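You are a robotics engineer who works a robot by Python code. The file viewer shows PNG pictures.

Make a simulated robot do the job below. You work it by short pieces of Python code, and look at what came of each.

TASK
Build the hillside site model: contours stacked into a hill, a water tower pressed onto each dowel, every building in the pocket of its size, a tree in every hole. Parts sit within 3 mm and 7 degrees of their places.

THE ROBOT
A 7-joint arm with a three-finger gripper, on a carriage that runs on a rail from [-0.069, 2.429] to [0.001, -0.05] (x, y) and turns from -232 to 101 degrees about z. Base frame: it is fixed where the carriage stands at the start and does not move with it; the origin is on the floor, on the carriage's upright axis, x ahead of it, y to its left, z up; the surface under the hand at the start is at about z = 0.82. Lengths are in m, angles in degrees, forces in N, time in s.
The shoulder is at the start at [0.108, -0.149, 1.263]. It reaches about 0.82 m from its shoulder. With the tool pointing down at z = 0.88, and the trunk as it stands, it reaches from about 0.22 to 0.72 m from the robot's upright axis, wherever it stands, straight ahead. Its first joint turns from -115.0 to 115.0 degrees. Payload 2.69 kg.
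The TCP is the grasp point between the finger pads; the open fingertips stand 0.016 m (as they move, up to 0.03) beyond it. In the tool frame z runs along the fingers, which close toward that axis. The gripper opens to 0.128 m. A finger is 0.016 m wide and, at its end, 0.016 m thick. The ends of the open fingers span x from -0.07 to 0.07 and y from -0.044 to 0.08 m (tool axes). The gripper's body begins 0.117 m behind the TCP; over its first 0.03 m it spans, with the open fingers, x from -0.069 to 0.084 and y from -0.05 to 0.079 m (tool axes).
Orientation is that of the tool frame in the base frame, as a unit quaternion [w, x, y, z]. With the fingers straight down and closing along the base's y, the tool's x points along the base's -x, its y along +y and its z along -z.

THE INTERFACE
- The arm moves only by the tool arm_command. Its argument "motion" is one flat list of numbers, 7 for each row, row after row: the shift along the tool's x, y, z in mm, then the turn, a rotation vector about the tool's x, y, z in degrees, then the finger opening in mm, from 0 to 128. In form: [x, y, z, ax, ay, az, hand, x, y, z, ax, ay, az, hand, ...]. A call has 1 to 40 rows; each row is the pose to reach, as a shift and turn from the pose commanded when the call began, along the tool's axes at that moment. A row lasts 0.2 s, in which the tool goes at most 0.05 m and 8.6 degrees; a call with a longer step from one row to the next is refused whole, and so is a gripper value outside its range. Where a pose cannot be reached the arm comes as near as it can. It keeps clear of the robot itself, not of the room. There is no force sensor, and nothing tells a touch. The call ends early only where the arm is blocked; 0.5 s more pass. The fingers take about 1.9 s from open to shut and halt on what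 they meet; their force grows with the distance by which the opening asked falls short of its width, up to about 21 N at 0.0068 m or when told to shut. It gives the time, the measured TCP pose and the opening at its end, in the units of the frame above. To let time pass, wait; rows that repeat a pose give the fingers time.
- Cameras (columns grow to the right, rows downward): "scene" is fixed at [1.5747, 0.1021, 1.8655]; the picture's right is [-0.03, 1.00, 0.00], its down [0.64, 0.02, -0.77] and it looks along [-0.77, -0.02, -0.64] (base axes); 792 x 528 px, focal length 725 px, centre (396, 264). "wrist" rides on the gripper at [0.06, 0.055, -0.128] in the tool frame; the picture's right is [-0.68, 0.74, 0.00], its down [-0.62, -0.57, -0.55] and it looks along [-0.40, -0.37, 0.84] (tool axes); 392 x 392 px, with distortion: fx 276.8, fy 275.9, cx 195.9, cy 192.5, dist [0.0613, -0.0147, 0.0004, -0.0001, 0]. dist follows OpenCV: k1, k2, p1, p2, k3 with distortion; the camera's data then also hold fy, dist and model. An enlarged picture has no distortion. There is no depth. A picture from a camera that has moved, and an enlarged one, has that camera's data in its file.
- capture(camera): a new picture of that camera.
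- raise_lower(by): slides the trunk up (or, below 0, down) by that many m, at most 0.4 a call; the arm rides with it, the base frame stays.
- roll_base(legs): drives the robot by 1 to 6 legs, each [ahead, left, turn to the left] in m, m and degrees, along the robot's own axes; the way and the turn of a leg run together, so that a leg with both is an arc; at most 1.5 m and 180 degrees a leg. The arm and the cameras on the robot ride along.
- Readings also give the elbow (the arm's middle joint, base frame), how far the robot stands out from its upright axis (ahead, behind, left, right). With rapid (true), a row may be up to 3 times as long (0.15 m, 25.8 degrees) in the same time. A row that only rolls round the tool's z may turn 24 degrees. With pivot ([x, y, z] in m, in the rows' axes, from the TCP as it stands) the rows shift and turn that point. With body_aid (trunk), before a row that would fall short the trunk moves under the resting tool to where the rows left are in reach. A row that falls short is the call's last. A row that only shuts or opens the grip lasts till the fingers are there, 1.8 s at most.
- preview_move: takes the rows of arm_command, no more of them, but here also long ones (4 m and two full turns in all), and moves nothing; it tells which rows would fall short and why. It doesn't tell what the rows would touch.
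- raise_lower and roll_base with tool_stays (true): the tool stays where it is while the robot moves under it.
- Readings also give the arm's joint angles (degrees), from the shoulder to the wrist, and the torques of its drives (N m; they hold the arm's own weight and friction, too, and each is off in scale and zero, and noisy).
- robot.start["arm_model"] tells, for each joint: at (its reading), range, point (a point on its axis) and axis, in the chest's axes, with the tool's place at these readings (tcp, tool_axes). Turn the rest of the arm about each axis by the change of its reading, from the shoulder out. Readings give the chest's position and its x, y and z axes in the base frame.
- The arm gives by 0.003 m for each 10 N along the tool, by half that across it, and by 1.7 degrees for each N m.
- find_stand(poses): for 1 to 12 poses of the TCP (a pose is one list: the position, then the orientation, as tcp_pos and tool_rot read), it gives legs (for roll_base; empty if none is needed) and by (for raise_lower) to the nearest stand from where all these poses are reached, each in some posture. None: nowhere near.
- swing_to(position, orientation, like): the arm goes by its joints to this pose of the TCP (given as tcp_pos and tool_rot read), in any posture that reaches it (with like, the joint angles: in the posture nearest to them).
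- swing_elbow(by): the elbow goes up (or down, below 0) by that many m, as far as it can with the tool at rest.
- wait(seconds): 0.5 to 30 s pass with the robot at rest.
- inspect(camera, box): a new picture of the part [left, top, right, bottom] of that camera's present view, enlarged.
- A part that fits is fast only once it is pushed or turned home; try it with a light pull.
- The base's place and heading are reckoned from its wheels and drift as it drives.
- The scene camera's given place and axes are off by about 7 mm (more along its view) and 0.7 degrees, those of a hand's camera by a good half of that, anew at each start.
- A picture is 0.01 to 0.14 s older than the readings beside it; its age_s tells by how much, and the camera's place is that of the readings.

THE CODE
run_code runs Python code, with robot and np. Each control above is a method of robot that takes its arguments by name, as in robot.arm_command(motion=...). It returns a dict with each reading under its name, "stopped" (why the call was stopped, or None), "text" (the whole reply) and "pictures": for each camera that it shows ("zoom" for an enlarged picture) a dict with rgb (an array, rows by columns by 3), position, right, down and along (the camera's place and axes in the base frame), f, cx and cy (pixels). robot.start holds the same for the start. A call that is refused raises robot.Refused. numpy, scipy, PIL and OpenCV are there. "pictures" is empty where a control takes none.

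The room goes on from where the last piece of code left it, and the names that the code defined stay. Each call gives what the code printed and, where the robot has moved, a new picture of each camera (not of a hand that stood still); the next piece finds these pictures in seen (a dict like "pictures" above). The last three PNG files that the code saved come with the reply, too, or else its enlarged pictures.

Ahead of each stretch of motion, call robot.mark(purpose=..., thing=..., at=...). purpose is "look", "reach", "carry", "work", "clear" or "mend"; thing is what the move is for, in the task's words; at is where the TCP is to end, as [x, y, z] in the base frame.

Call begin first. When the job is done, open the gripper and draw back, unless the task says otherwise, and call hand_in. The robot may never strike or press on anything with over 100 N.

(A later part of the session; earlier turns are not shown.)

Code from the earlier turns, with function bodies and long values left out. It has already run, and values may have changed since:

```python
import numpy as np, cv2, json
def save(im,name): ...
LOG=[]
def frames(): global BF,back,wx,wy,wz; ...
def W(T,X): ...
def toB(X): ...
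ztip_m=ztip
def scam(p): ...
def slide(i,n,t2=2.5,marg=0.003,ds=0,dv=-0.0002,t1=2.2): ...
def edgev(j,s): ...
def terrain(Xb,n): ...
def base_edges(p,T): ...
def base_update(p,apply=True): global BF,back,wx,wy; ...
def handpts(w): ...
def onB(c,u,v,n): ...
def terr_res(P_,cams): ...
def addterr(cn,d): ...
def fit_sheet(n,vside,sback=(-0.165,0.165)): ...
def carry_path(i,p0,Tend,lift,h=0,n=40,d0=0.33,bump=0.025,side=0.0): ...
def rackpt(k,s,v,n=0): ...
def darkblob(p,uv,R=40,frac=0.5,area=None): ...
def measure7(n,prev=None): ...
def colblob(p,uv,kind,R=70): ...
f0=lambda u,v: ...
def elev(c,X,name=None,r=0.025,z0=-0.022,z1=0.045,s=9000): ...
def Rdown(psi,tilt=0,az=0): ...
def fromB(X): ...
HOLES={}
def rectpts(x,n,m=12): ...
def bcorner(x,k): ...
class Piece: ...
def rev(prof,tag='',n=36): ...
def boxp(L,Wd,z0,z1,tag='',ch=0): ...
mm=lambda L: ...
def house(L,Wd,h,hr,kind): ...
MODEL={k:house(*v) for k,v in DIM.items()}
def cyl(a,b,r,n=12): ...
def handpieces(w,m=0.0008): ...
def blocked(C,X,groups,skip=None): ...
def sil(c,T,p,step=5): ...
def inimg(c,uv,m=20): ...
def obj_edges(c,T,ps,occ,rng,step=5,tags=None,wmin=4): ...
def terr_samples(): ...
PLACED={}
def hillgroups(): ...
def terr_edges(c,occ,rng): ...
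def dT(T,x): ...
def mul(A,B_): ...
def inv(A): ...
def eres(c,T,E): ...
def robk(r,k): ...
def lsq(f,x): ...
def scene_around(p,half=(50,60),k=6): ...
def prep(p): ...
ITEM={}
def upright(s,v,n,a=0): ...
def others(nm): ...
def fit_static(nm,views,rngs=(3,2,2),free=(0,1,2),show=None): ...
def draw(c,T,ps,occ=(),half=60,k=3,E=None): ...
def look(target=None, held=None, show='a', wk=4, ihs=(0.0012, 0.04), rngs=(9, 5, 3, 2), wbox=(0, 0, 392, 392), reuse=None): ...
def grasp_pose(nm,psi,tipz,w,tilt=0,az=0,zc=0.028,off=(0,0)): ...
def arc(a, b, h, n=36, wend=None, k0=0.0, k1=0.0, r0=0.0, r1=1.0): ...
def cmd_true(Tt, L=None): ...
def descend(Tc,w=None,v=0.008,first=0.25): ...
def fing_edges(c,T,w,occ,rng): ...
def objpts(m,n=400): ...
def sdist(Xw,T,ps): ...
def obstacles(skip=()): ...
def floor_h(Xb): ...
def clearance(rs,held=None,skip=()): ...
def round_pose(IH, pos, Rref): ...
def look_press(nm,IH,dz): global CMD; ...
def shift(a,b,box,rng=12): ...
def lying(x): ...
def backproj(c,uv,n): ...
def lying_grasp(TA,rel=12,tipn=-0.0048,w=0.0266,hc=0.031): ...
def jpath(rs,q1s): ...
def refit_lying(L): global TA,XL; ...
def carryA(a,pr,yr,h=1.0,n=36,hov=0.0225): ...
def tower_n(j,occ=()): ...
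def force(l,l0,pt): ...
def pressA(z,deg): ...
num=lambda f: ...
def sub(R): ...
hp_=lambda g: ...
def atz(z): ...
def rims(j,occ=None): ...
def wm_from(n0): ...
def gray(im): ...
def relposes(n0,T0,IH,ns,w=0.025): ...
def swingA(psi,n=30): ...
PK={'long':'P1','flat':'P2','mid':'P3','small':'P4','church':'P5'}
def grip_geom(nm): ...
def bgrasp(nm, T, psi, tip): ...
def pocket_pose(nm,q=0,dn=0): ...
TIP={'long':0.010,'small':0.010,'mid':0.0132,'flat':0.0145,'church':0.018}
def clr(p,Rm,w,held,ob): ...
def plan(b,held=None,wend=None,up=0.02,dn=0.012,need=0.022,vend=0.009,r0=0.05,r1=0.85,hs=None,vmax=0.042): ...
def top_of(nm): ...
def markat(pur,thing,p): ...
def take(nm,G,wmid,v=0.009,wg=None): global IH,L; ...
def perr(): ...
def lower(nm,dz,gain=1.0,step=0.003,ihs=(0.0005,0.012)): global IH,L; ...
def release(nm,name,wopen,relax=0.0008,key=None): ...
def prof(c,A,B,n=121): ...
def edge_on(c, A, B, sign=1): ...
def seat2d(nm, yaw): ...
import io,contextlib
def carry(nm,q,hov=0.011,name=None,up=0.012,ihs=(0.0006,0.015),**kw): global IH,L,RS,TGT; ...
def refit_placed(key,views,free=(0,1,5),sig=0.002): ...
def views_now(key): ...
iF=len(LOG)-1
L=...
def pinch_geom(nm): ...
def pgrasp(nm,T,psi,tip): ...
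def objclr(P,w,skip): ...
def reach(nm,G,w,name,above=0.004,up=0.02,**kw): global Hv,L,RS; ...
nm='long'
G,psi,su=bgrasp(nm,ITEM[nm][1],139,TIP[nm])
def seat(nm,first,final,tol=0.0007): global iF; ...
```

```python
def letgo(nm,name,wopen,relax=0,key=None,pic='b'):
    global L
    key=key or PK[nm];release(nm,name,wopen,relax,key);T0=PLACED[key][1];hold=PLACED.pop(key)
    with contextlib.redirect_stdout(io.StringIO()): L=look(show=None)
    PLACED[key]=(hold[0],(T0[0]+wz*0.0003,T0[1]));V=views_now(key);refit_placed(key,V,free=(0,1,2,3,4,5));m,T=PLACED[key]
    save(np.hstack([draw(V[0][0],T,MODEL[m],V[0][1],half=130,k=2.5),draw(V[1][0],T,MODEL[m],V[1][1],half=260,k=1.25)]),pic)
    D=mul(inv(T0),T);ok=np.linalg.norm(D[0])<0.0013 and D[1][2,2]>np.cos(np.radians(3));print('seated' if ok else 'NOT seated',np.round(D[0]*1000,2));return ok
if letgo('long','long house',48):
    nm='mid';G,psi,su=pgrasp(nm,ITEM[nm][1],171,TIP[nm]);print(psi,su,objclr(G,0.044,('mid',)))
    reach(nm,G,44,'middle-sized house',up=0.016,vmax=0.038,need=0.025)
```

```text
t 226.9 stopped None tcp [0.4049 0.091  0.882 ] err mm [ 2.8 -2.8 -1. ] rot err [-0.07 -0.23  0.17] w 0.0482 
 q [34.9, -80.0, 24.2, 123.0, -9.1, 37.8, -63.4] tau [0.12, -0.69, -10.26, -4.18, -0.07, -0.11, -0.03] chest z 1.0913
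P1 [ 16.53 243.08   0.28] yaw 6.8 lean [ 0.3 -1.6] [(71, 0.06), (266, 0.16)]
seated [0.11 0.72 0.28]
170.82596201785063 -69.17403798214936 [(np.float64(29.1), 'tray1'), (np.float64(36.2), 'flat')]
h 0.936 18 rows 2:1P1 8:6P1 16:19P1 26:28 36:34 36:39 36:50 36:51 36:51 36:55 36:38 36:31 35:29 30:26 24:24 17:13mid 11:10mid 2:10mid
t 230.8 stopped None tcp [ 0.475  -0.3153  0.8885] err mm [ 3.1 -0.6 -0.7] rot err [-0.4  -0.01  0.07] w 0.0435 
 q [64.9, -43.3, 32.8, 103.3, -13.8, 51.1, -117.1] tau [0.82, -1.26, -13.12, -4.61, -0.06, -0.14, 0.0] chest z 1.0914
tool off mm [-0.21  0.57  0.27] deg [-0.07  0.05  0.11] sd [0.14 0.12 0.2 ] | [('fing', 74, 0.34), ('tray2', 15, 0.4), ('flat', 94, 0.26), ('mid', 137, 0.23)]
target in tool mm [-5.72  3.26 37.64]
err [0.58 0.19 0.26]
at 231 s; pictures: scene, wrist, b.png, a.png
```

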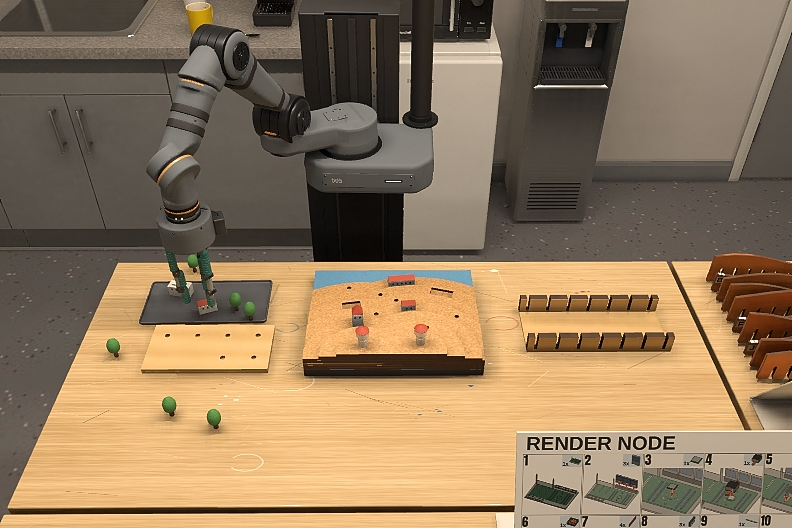

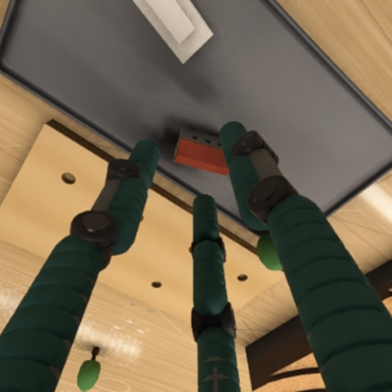

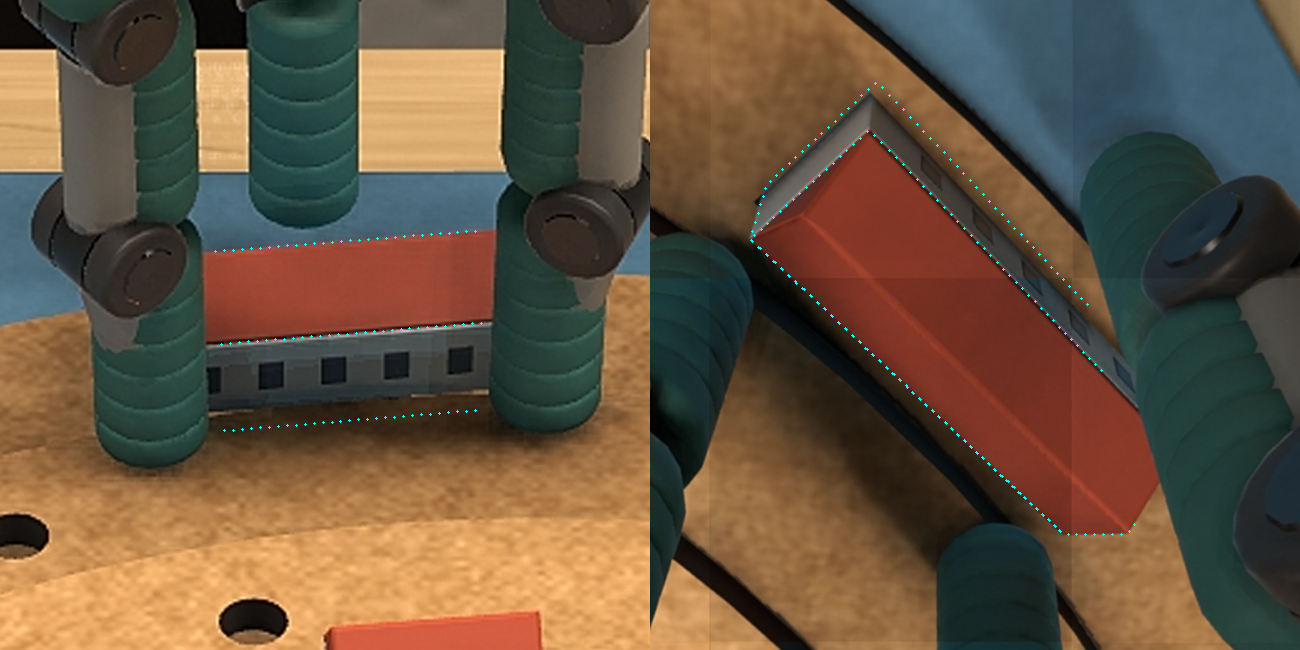

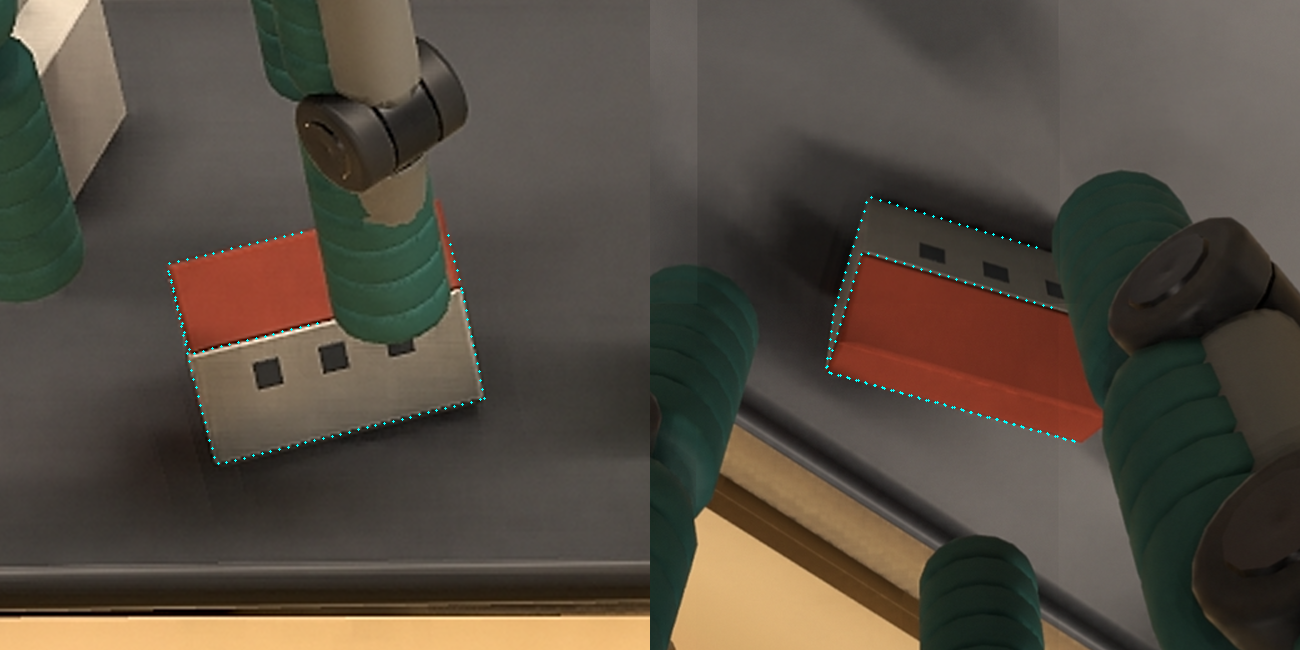

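```python
take(nm,G,35,v=0.008,wg=pinch_geom(nm)[0]*1000)
```

```text
5 rows
t 232.3 stopped None tcp [ 0.4784 -0.3176  0.8661] err mm [ 6.2 -2.4 -1. ] rot err [-0.39 -0.05  0.02] w 0.0349 
 q [65.1, -43.5, 35.8, 103.9, -12.4, 46.5, -115.5] tau [0.67, -0.91, -13.57, -4.28, -0.06, -0.11, -0.04] chest z 1.0914
tool off mm [2.06 0.26 0.61] deg [-0.01  0.   -0.1 ] sd [0.1  0.1  0.17] | [('fing', 67, 0.3), ('flat', 101, 0.15), ('mid', 122, 0.15)]
target in tool mm [-6.18  5.91 15.83]
err [-0.37 -2.26  0.34] [ 0.05 -0.05 -0.21]
t 233.4 stopped None tcp [ 0.4747 -0.3182  0.8662] err mm [ 4.1 -3.2 -0.9] rot err [-0.39 -0.05  0.02] w 0.0229 
 q [65.3, -43.7, 35.8, 104.4, -12.2, 46.0, -115.4] tau [0.3, -0.67, -13.19, -4.62, -0.13, -0.05, -0.03] chest z 1.0914
tool off mm [ 1.8   0.15 -0.03] deg [-0.05 -0.01 -0.04] sd [0.12 0.14 0.45] | [('fing', 50, 0.2), ('tray1', 24, 1.4), ('flat', 107, 0.32), ('held_s', 93, 0.12), ('held_w', 88, 0.17)]
in hand d mm [-0.05 -0.32 -0.88] deg [ 0.09 -0.07  0.24] sd [0.17 0.2  0.36] [0.38 0.4  0.49]
part at [-386.81  180.63  -15.32] lean s,v [-0.05 -0.05] yaw 20.92
at 233 s; pictures: scene, wrist, a.png
```

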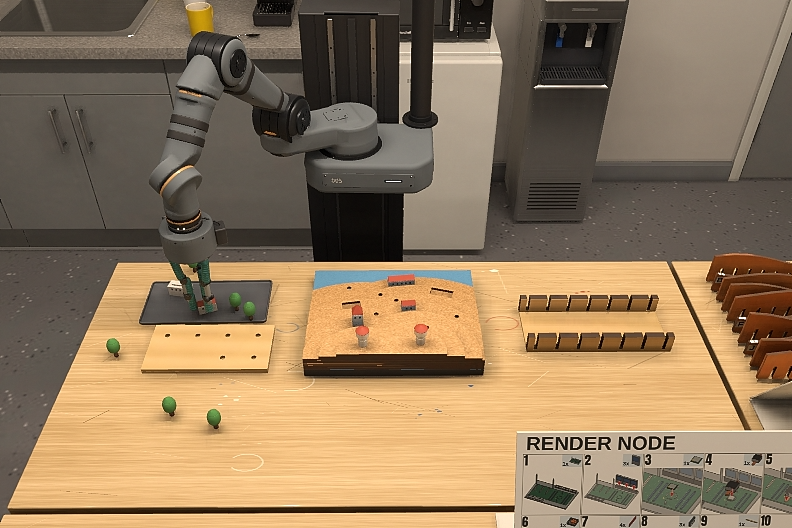

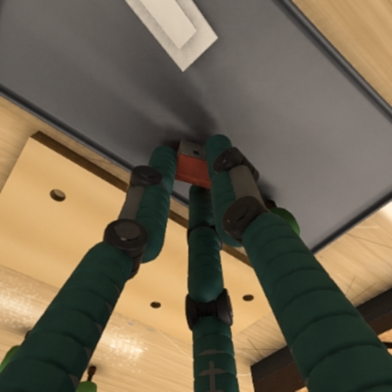

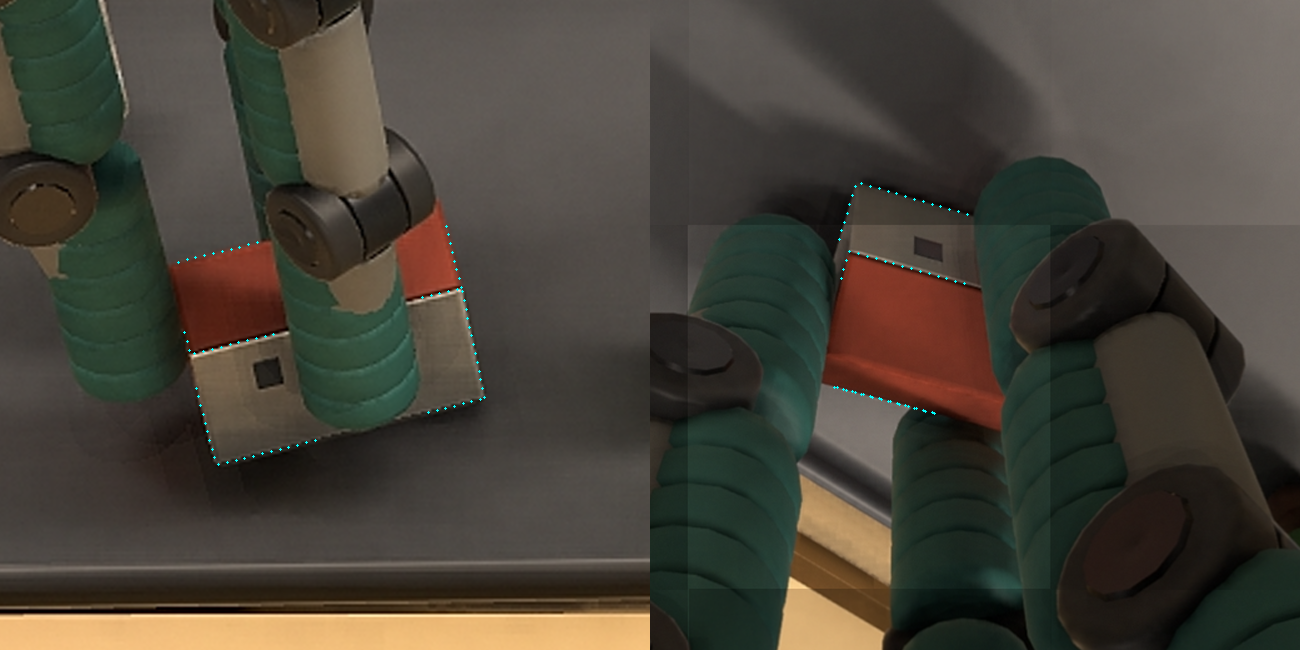

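```python
carry('mid',0,name='middle-sized house',vmax=0.038,need=0.025)
```

```text
h 0.961 16 rows 2:2floor 11:14floor 23:27 31:30 34:34 35:39 35:42 35:58 35:75 35:56 32:38 26:33 20:29 14:16floor 9:7floor 2:4floor
t 236.9 stopped None tcp [ 0.4875 -0.0127  0.9053] err mm [ 4.2  0.9 -0.8] rot err [-0.12 -0.01  0.09] w 0.0229 
 q [39.9, -61.8, 24.1, 115.0, -12.5, 47.5, -60.8] tau [0.68, -1.09, -11.59, -4.4, -0.11, -0.04, -0.02] chest z 1.0911
tool off mm [ 0.95  1.95 -0.4 ] deg [-0.01  0.09  0.06] sd [0.19 0.11 0.21] | [('fing', 66, 0.2), ('terr', 39, 0.39), ('towerB', 26, 1.21), ('towerA', 48, 0.85), ('P5', 44, 0.45), ('P4', 97, 0.2), ('P1', 71, 0.31), ('held_s', 90, 0.35), ('held_w', 89, 0.2)]
in hand d mm [ 0.03  0.11 -0.12] deg [-0.3   0.   -0.01] sd [0.14 0.14 0.21] [0.37 0.38 0.43]
part at [-83.68 159.08  22.72] lean s,v [-0.04  0.21] yaw 9.1
vs target: along,across,up [ 1.78 -1.24 10.72] rot [-0.21 -0.01  0.05]
fingers touch at height -0.5
at 237 s; pictures: scene, wrist, a.png
```

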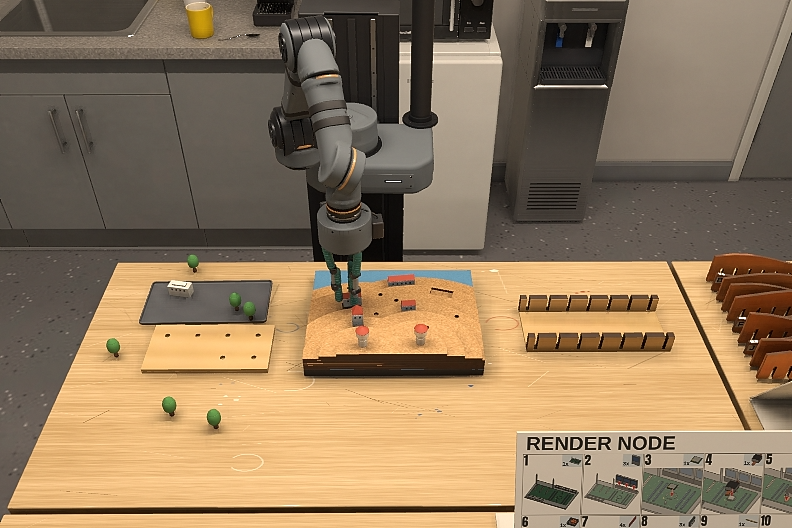

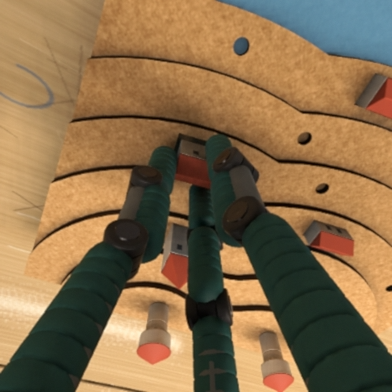

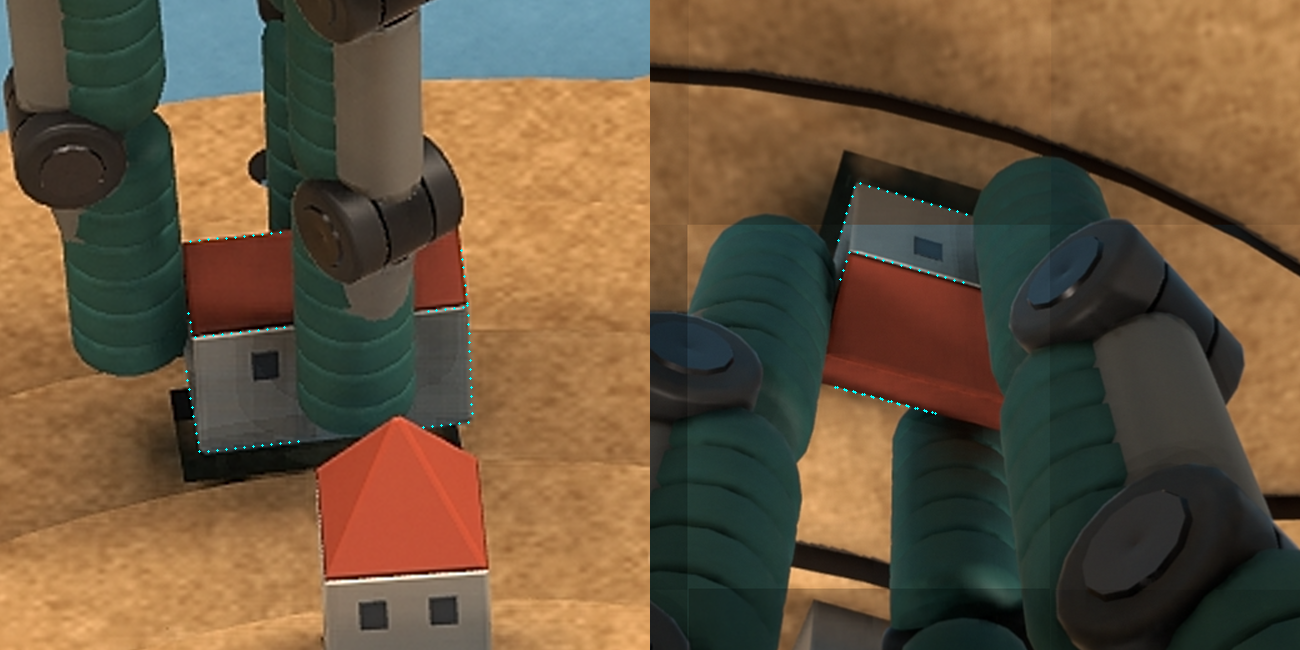

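```python
def seat(nm,first,final,g0=0.8,step=0.003):
    global iF
    iF=len(LOG)-1
    D=lower(nm,first,gain=g0)
    e=np.linalg.norm(D[0][:2])
    if e>0.0013: print('off');return D
    D=lower(nm,final,gain=0.7 if e>0.00045 else 0,step=step)
    print('force',force(LOG[-1][1],LOG[iF][1],L['To'][0])[0][:2]);return D
D=seat('mid',0.0075,0.0004,g0=0.7)
```

```text
t 237.8 stopped None tcp [ 0.486  -0.0168  0.9026] err mm [ 3.2 -1.9 -0.3] rot err [-0.08 -0.16  0.28] w 0.0229 
 q [40.2, -61.9, 24.3, 115.4, -12.2, 46.7, -60.8] tau [0.22, -0.62, -11.13, -4.73, -0.03, -0.15, -0.01] chest z 1.091
tool off mm [0.61 0.98 0.07] deg [-0.03 -0.05  0.14] sd [0.19 0.12 0.22] | [('fing', 63, 0.19), ('terr', 39, 0.33), ('towerB', 16, 1.04), ('towerA', 49, 0.83), ('P5', 43, 0.33), ('P4', 99, 0.3), ('P1', 53, 0.35), ('held_s', 85, 0.36), ('held_w', 91, 0.26)]
in hand d mm [-0.01  0.15 -0.16] deg [-0.09 -0.04  0.2 ] sd [0.13 0.14 0.21] [0.36 0.37 0.41]
part at [-85.94 160.1   20.13] lean s,v [-0.04  0.28] yaw 9.35
vs target: along,across,up [-0.29  0.13  8.13] rot [-0.29  0.01  0.3 ]
t 238.5 stopped None tcp [ 0.4869 -0.0162  0.8939] err mm [ 4.1 -1.3 -1.3] rot err [-0.08 -0.16  0.28] w 0.0229 
 q [43.0, -65.2, 26.4, 113.9, -12.1, 46.1, -60.0] tau [0.07, -0.37, -10.83, -4.52, -0.18, -0.14, -0.1] chest z 1.0897
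tool off mm [0.87 0.9  0.17] deg [-0.09  0.05  0.12] sd [0.18 0.11 0.22] | [('fing', 56, 0.2), ('terr', 35, 0.48), ('towerB', 8, 0.73), ('towerA', 50, 0.74), ('P5', 50, 0.25), ('P4', 102, 0.24), ('P1', 43, 0.49), ('held_s', 53, 0.2), ('held_w', 66, 0.33)]
in hand d mm [ 0.15  0.19 -0.48] deg [0.31 0.03 0.13] sd [0.14 0.14 0.23] [0.58 0.5  0.45]
part at [-86.18 160.28  12.97] lean s,v [ 0.11 -0.12] yaw 9.47
vs target: along,across,up [-0.5   0.34  0.97] rot [0.14 0.08 0.41]
force [ 2.3 -0.7]
at 239 s; pictures: scene, wrist, a.png
```

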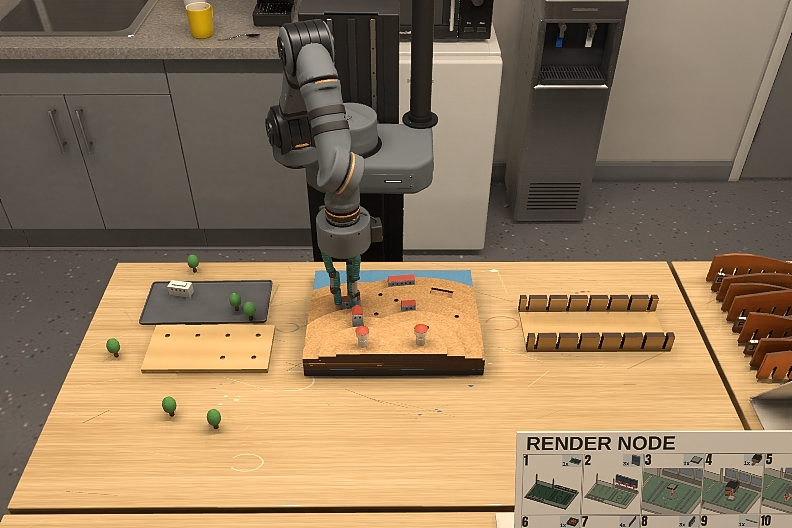

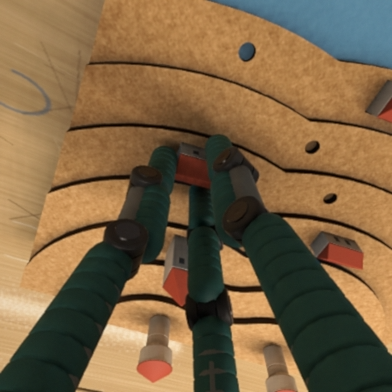

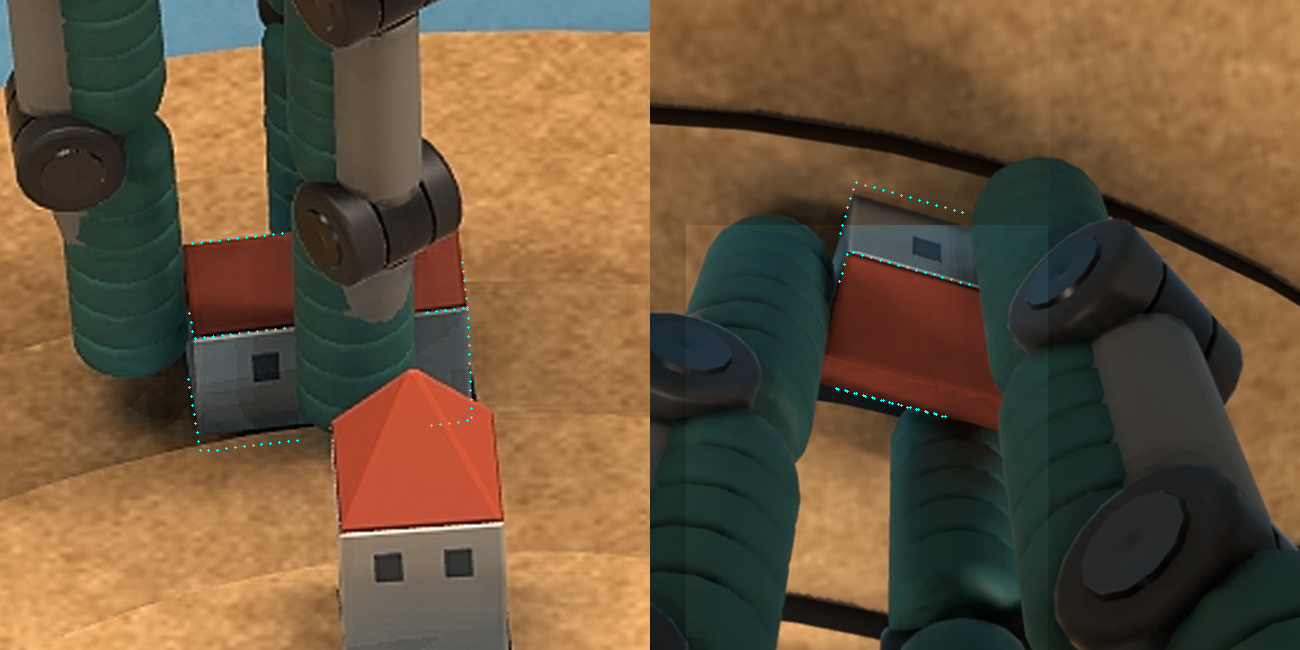

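```python
if letgo('mid','middle-sized house',38):
    nm='flat';G,psi,su=pgrasp(nm,ITEM[nm][1],139,TIP[nm]);print(psi,su,objclr(G,0.048,('flat',)))
    reach(nm,G,48,'flat-roofed building',up=0.02,vmax=0.038,need=0.025)
```

```text
t 239.1 stopped None tcp [ 0.4868 -0.0163  0.8938] err mm [ 4.  -1.4 -1.4] rot err [-0.08 -0.16  0.28] w 0.0379 
 q [43.0, -65.2, 26.4, 114.0, -12.1, 46.0, -60.0] tau [0.42, -0.66, -11.1, -4.38, -0.08, -0.13, -0.02] chest z 1.0897
P3 [-85.98 159.89  12.23] yaw 9.3 lean [ 0.1 -0.3] [(47, 0.13), (152, 0.03)]
seated [-0.37 -0.07  0.23]
139.00296409428776 -100.99703590571221 [(np.float64(31.0), 'edge'), (np.float64(102.2), 'tray1')]
h 0.96 18 rows 2:3floor 8:5P3 12:8P3 17:16P3 27:28 35:30 37:59 37:65 37:56 37:55 37:54 37:59 36:64 31:55 24:37 18:19flat 12:10flat 2:9flat
t 243.0 stopped None tcp [ 0.4222 -0.3882  0.8878] err mm [ 4.6 -3.   1. ] rot err [-0.1  -0.05  0.  ] w 0.0471 
 q [70.5, -36.9, 32.3, 104.8, -13.0, 49.9, -97.1] tau [0.63, -0.88, -12.49, -4.78, -0.03, -0.12, -0.05] chest z 1.0897
tool off mm [ 0.63 -0.5   0.09] deg [ 0.02  0.11 -0.09] sd [0.14 0.1  0.16] | [('fing', 95, 0.23), ('edge', 74, 0.43), ('tray1', 63, 0.6), ('tray2', 25, 0.17), ('flat', 77, 0.39)]
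target in tool mm [-8.62  5.72 35.33]
err [-0.51 -0.61  0.09]
at 243 s; pictures: scene, wrist, b.png, a.png
```

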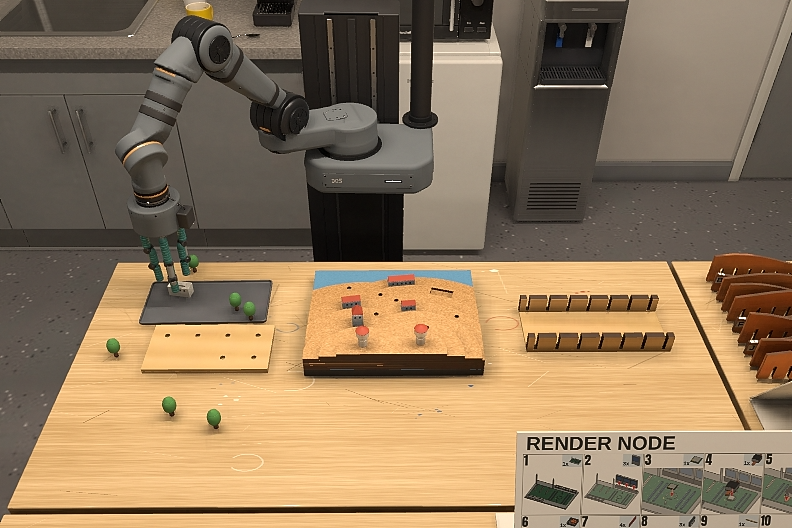

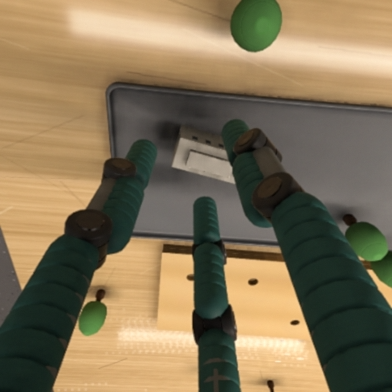

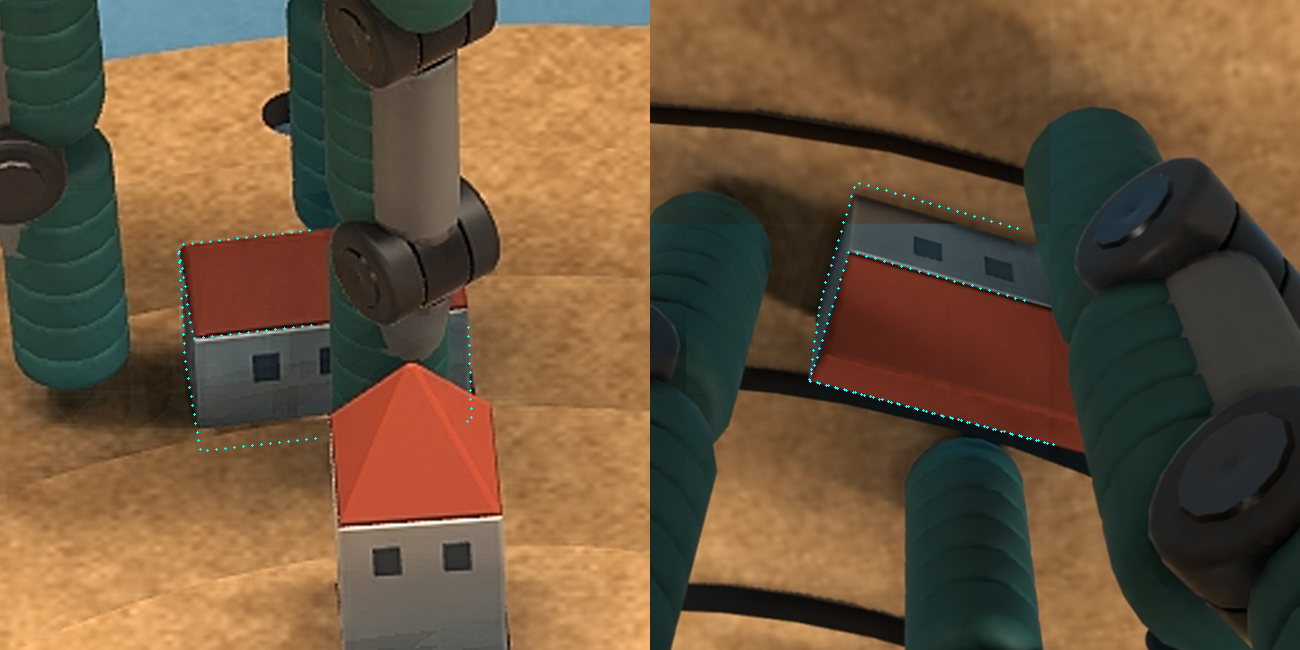

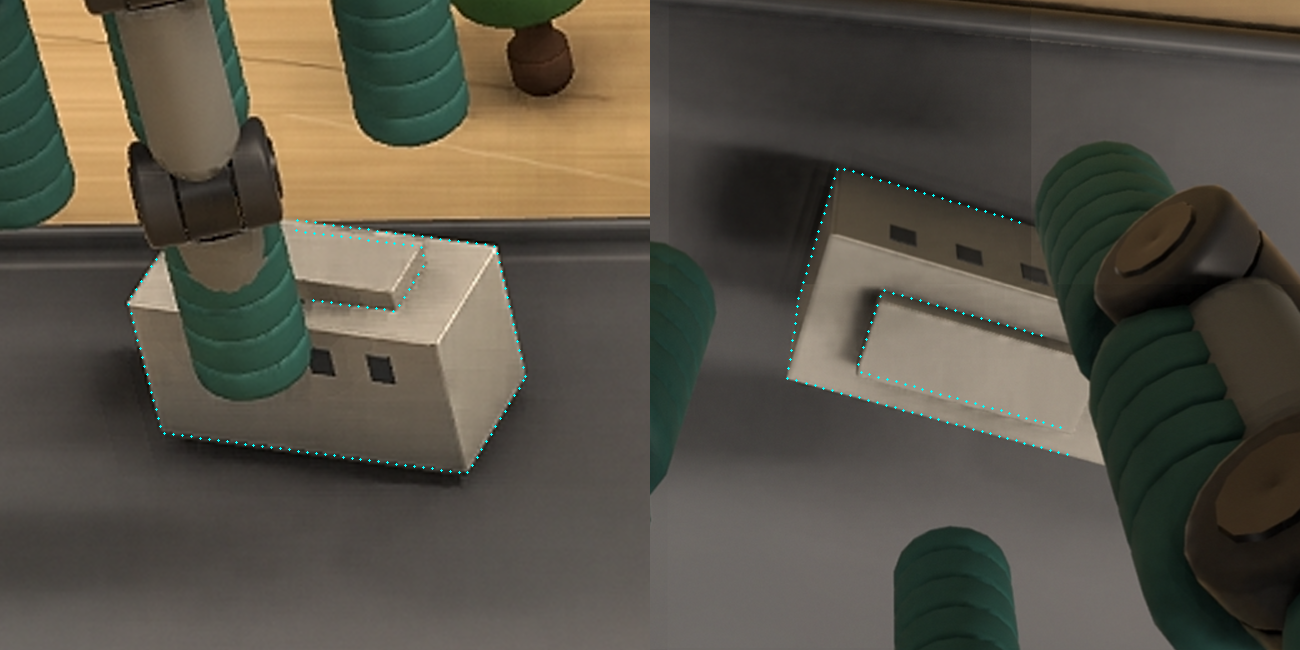

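```python
take(nm,G,39,v=0.008,wg=pinch_geom(nm)[0]*1000)
```

```text
4 rows
t 244.7 stopped None tcp [ 0.4223 -0.3872  0.8672] err mm [ 5.3 -2.5 -1.2] rot err [-0.03 -0.3  -0.08] w 0.0392 
 q [74.7, -42.4, 35.8, 104.3, -11.5, 45.9, -94.9] tau [0.08, -0.54, -13.19, -4.63, -0.12, -0.01, -0.04] chest z 1.0927
tool off mm [ 1.61  0.46 -0.66] deg [ 0.08 -0.07 -0.2 ] sd [0.11 0.1  0.18] | [('fing', 84, 0.45), ('edge', 80, 0.56), ('tray1', 54, 0.52), ('tray2', 12, 0.7), ('flat', 80, 0.37)]
target in tool mm [-7.19  5.16 16.16]
err [ 0.93 -1.   -0.74] [ 0.06 -0.18 -0.11]
t 245.8 stopped None tcp [ 0.4218 -0.3871  0.8683] err mm [ 5.5 -1.7 -0.1] rot err [ 0.07 -0.25 -0.23] w 0.0264 
 q [74.8, -42.3, 35.8, 104.4, -11.4, 45.9, -95.0] tau [0.12, -1.34, -13.48, -4.26, -0.07, -0.12, -0.01] chest z 1.0927
tool off mm [ 1.43  0.08 -0.37] deg [-0.   -0.05 -0.19] sd [0.13 0.12 0.34] | [('fing', 69, 0.12), ('edge', 83, 0.38), ('tray1', 52, 0.5), ('tray2', 13, 0.48), ('held_s', 137, 0.21), ('held_w', 92, 0.37)]
in hand d mm [-0.22  0.    0.04] deg [-0.27  0.84 -2.21] sd [0.15 0.12 0.29] [0.46 0.36 0.46]
part at [-452.98  232.77  -15.34] lean s,v [0.91 0.25] yaw -13.32
at 246 s; pictures: scene, wrist, a.png
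```

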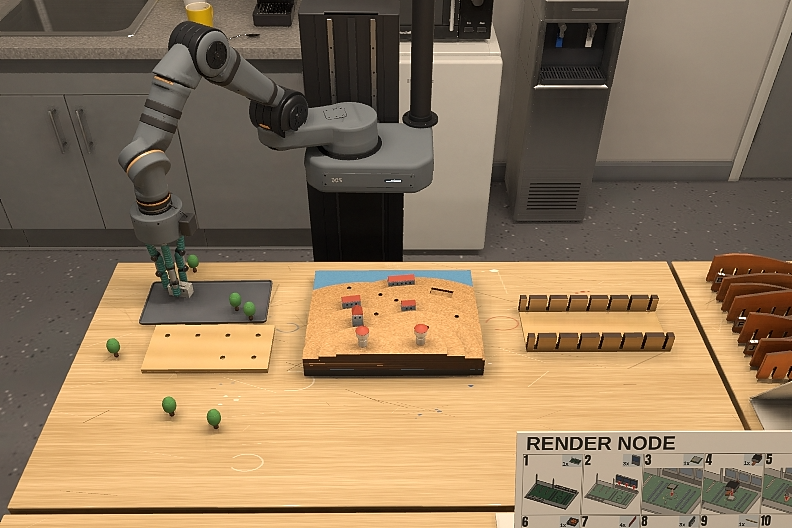

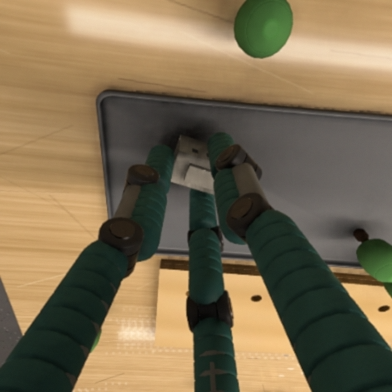

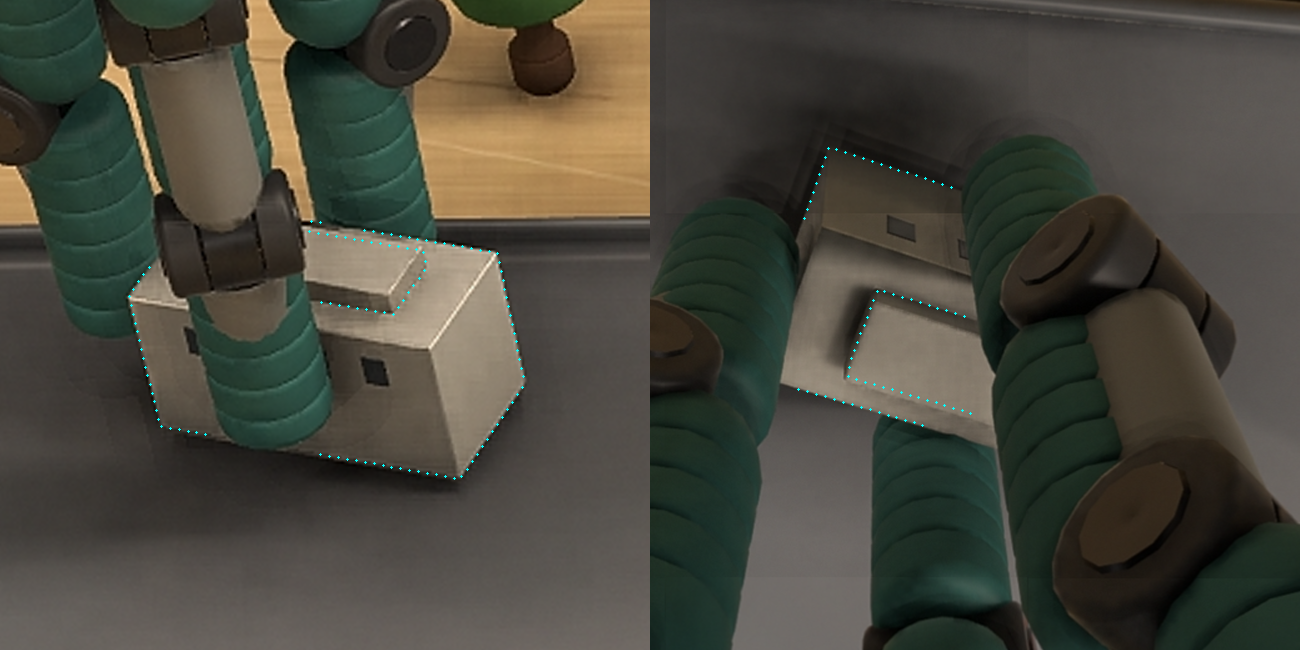

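```python
carry('flat',0,name='flat-roofed building',vmax=0.039,need=0.026,ihs=(0.0006,0.02))
```

```text
h 0.957 22 rows 2:3floor 11:14floor 24:39 32:60 37:55 37:43 37:47 37:56 37:68 37:69 37:42 37:35 37:33 37:36 37:33 36:38 33:32 27:32 21:30 15:16floor 9:7floor 2:4floor
t 250.7 stopped None tcp [0.4356 0.1665 0.8996] err mm [ 3.6 -1.9 -2.1] rot err [-0.21 -0.16  0.11] w 0.0264 
 q [21.7, -70.1, 27.2, 111.2, -11.8, 47.6, -12.3] tau [0.56, -0.48, -11.91, -4.97, -0.13, -0.02, -0.09] chest z 1.09
tool off mm [ 0.75  0.82 -1.11] deg [ 0.03 -0.07  0.15] sd [0.13 0.13 0.24] | [('fing', 52, 0.18), ('terr', 64, 0.35), ('towerB', 30, 1.28), ('P4', 29, 0.43), ('P1', 223, 0.66), ('held_s', 139, 0.34), ('held_w', 98, 0.36)]
in hand d mm [ 0.13 -0.19 -0.07] deg [-0.01 -0.44 -0.49] sd [0.12 0.15 0.22] [0.38 0.32 0.37]
part at [101.57 202.22  15.96] lean s,v [-0.44  0.2 ] yaw -16.32
vs target: along,across,up [ 1.   -0.65  9.96] rot [-0.07 -0.48 -0.34]
fingers touch at height -1.6
at 251 s; pictures: scene, wrist, a.png
```

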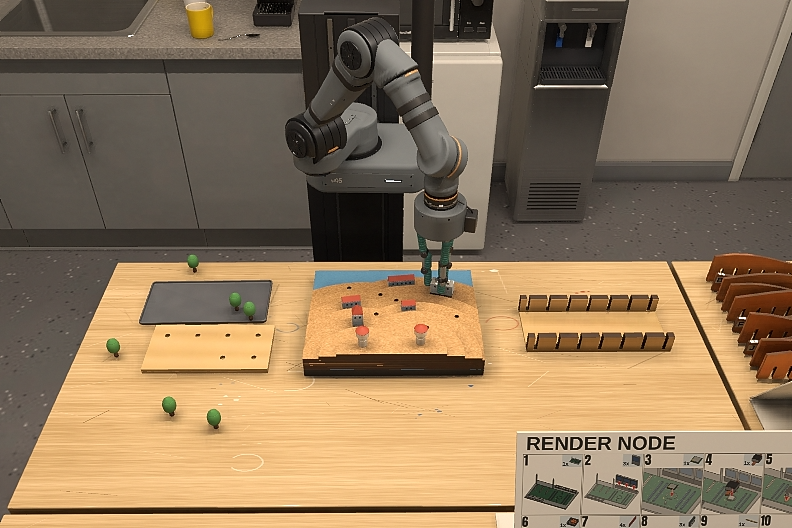

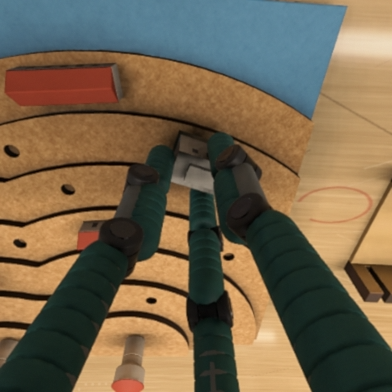

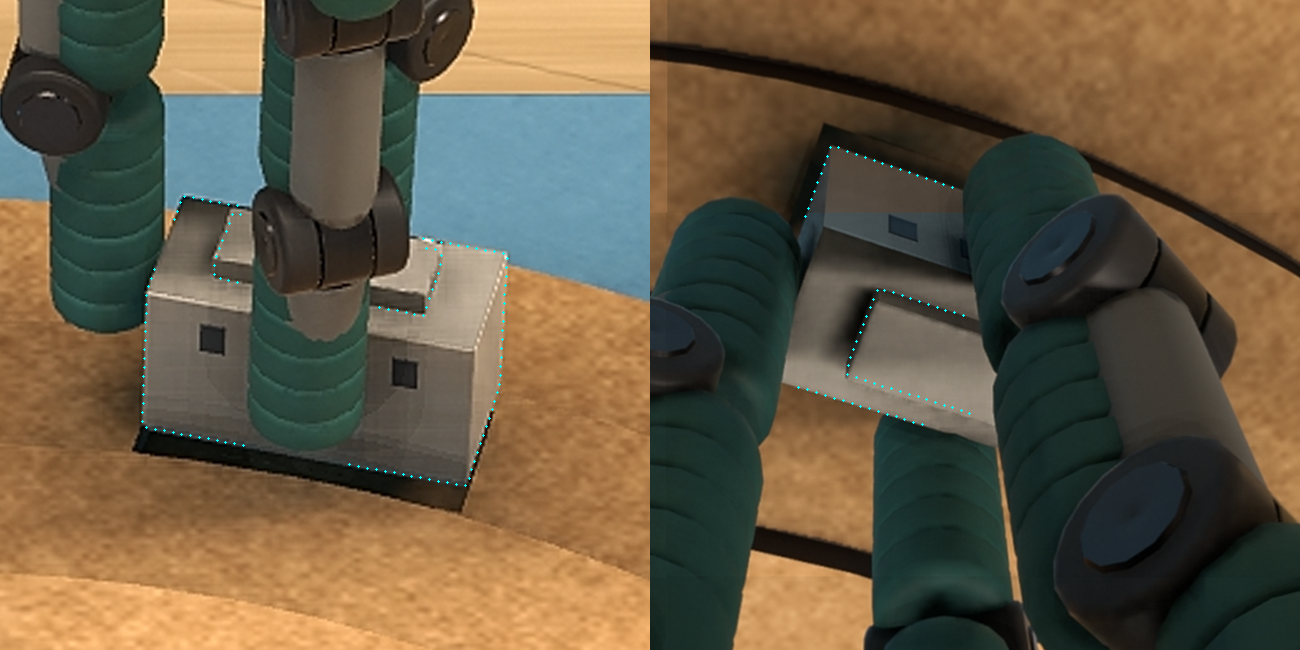

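```python
D=seat('flat',0.0068,0.0002,g0=0.75)
```

```text
t 251.4 stopped None tcp [0.4338 0.1669 0.8973] err mm [ 2.3 -1.2 -1.3] rot err [ 0.17 -0.41  0.11] w 0.0264 
 q [21.7, -70.3, 27.4, 111.5, -11.7, 47.0, -12.0] tau [0.69, -0.95, -11.74, -4.42, -0.07, -0.12, -0.05] chest z 1.09
tool off mm [ 0.26  1.27 -0.28] deg [ 0.3  -0.25 -0.02] sd [0.14 0.13 0.24] | [('fing', 49, 0.22), ('terr', 63, 0.37), ('towerB', 24, 1.18), ('P4', 29, 0.41), ('P1', 222, 0.7), ('held_s', 139, 0.37), ('held_w', 99, 0.31)]
in hand d mm [ 0.1  -0.01 -0.15] deg [-0.07 -0.17 -0.13] sd [0.12 0.14 0.21] [0.35 0.3  0.34]
part at [101.62 203.22  13.86] lean s,v [-0.52  0.36] yaw -16.37
vs target: along,across,up [0.77 0.32 7.86] rot [-0.2  -0.6  -0.39]
t 252.2 stopped None tcp [0.4356 0.1671 0.8889] err mm [ 3.8 -0.7 -2.1] rot err [-0.1  -0.06 -0.26] w 0.0264 
 q [21.4, -69.9, 28.8, 111.2, -11.6, 46.6, -12.1] tau [0.47, -1.38, -11.55, -4.09, 0.14, -0.06, -0.01] chest z 1.0899
tool off mm [ 0.59  1.39 -0.4 ] deg [ 0.13 -0.04 -0.18] sd [0.13 0.15 0.26] | [('fing', 56, 0.27), ('terr', 58, 0.23), ('P4', 28, 0.48), ('P1', 216, 0.46), ('held_s', 90, 0.19), ('held_w', 67, 0.4)]
in hand d mm [-0.03  0.17 -0.38] deg [-0.05 -0.02 -0.17] sd [0.14 0.15 0.24] [0.54 0.41 0.42]
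part at [101.15 203.03   6.45] lean s,v [ 0.01 -0.06] yaw -16.43
vs target: along,across,up [0.38 0.01 0.45] rot [ 0.05  0.02 -0.45]
force [1.  4.7]
at 252 s; pictures: scene, wrist, a.png
```

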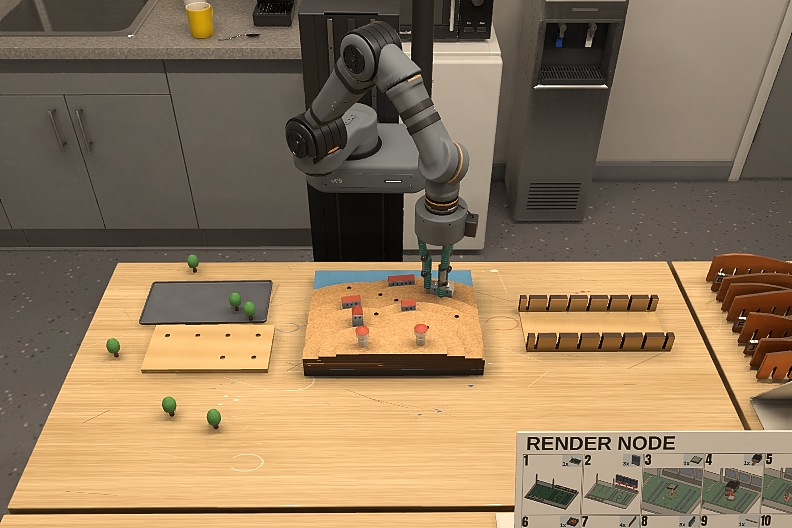

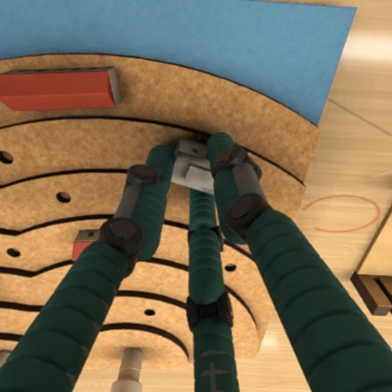

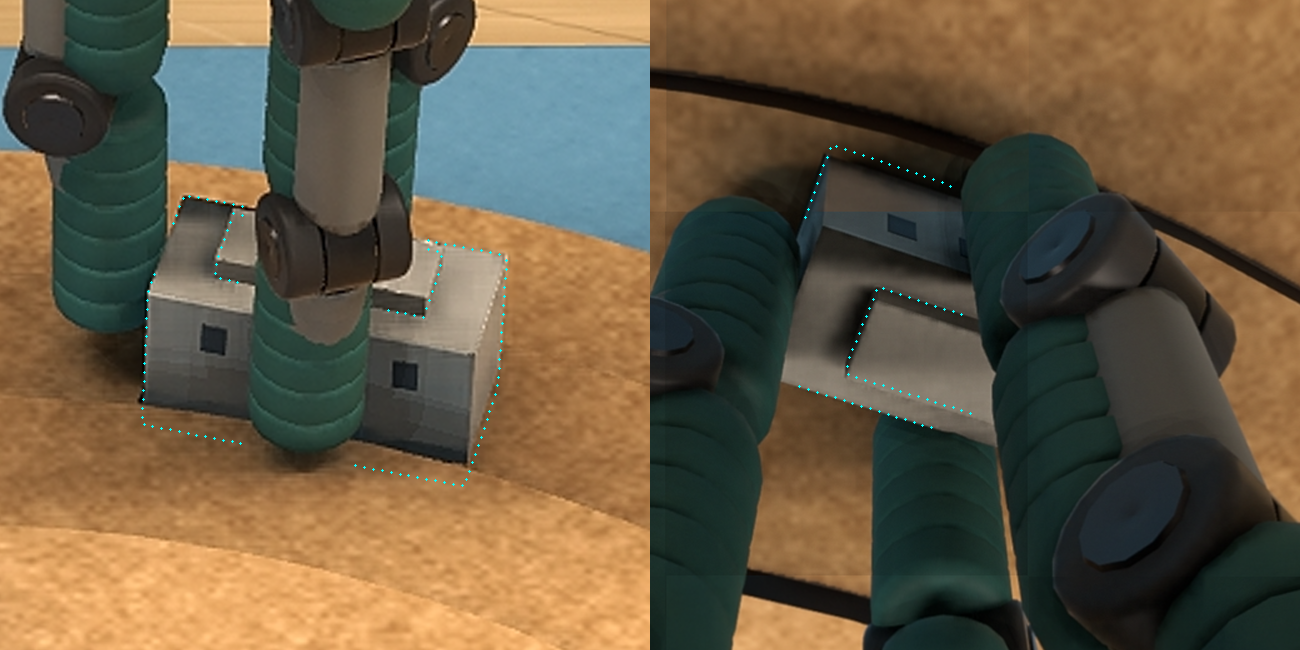

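```python
ok=letgo('flat','flat-roofed building',44)
print(HOLES,[(p.tag,np.round(p.V.min(0)*1000,1).tolist(),np.round(p.V.max(0)*1000,1).tolist()) for p in MODEL['tree']])
TT=0.019
def hole_pose(h,dn=0): 
    x=HOLES[h];x=np.r_[x[0],x[1]] if np.ndim(x[0]) else np.array(x);return upright(x[0],x[1],x[-1]-0.006+dn)
_P=dict(PLACED)
for h in ('T3','T2','T4a','T1','T6','T4b'):
    Th=hole_pose(h);row=[]
    for psi in range(70,190,10):
        P=(Th[0]+wz*(TT+ztip_m(0.024)),Rdown(psi));X=toB(W(P,handpts(0.036)));row.append((psi,float(objclr(P,0.036,())[0][0])))
    print(h,np.round(toB(Th[0])[0]*1000,1),row,'floor',round((X[:,2]-floor_h(X)).min()*1000,1));PLACED[h]=('tree',Th)
PLACED=_P
```

```text
t 253.0 stopped None tcp [0.4351 0.167  0.8884] err mm [ 3.3 -0.8 -2.6] rot err [-0.05 -0.16 -0.16] w 0.0441 
 q [21.6, -70.1, 28.9, 111.3, -11.5, 46.1, -11.8] tau [0.25, -0.77, -12.03, -4.75, -0.07, -0.04, -0.08] chest z 1.09
P2 [100.3  200.14   8.21] yaw -16.4 lean [2.2 8.2] [(24, 0.52), (130, 0.36)]
NOT seated [ 0.35 -3.    2.21]
{'T1': array([-0.0935,  0.2256,  0.006 ]), 'T2': array([-0.0271,  0.1976,  0.012 ]), 'T3': array([0.0059, 0.1733, 0.018 ]), 'T4a': array([-0.0347,  0.1263,  0.024 ]), 'T4b': array([0.1257, 0.1185, 0.024 ]), 'T6': array([0.0639, 0.0763, 0.036 ])} [('foot', [-4.4, -4.4, 0.0], [4.4, 4.4, 9.5]), ('neck', [-2.6, -2.6, 9.5], [2.6, 2.6, 15.5]), ('crown', [-11.9, -11.9, 15.5], [11.9, 11.9, 46.0])]
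T3 [  5.9 173.3  12. ] [(70, 2.2), (80, 4.4), (90, 7.2), (100, 10.2), (110, 6.0), (120, 1.6), (130, -2.3), (140, -4.4), (150, -5.0), (160, -4.4), (170, -2.5), (180, 0.1)] floor 6.8
T2 [-27.1 197.6   6. ] [(70, -2.2), (80, 1.4), (90, 5.5), (100, 9.9), (110, 14.4), (120, 11.5), (130, 8.6), (140, 4.2), (150, 0.3), (160, -2.8), (170, -4.6), (180, -4.4)] floor 6.8
T4a [-34.7 126.3  18. ] [(70, 0.1), (80, 1.6), (90, 3.2), (100, 6.5), (110, 6.5), (120, 7.9), (130, 11.4), (140, 9.5), (150, 8.4), (160, 4.7), (170, 2.3), (180, 0.1)] floor 6.8
T1 [-93.5 225.6   0. ] [(70, 15.6), (80, 13.8), (90, 12.6), (100, 12.6), (110, 12.6), (120, 12.0), (130, 11.7), (140, 12.1), (150, 12.6), (160, 12.6), (170, 12.6), (180, 14.2)] floor 6.8
T6 [63.9 76.3 30. ] [(70, 3.4), (80, 3.2), (90, 2.3), (100, 2.9), (110, 2.7), (120, 2.5), (130, 3.3), (140, 4.1), (150, 6.6), (160, 9.2), (170, 8.5), (180, 5.9)] floor 6.8
T4b [125.7 118.5  18. ] [(70, 23.9), (80, 23.4), (90, 23.9), (100, 24.8), (110, 26.2), (120, 27.3), (130, 27.3), (140, 27.5), (150, 27.3), (160, 26.7), (170, 24.8), (180, 24.7)] floor 6.8
at 253 s; pictures: scene, wrist, b.png
```

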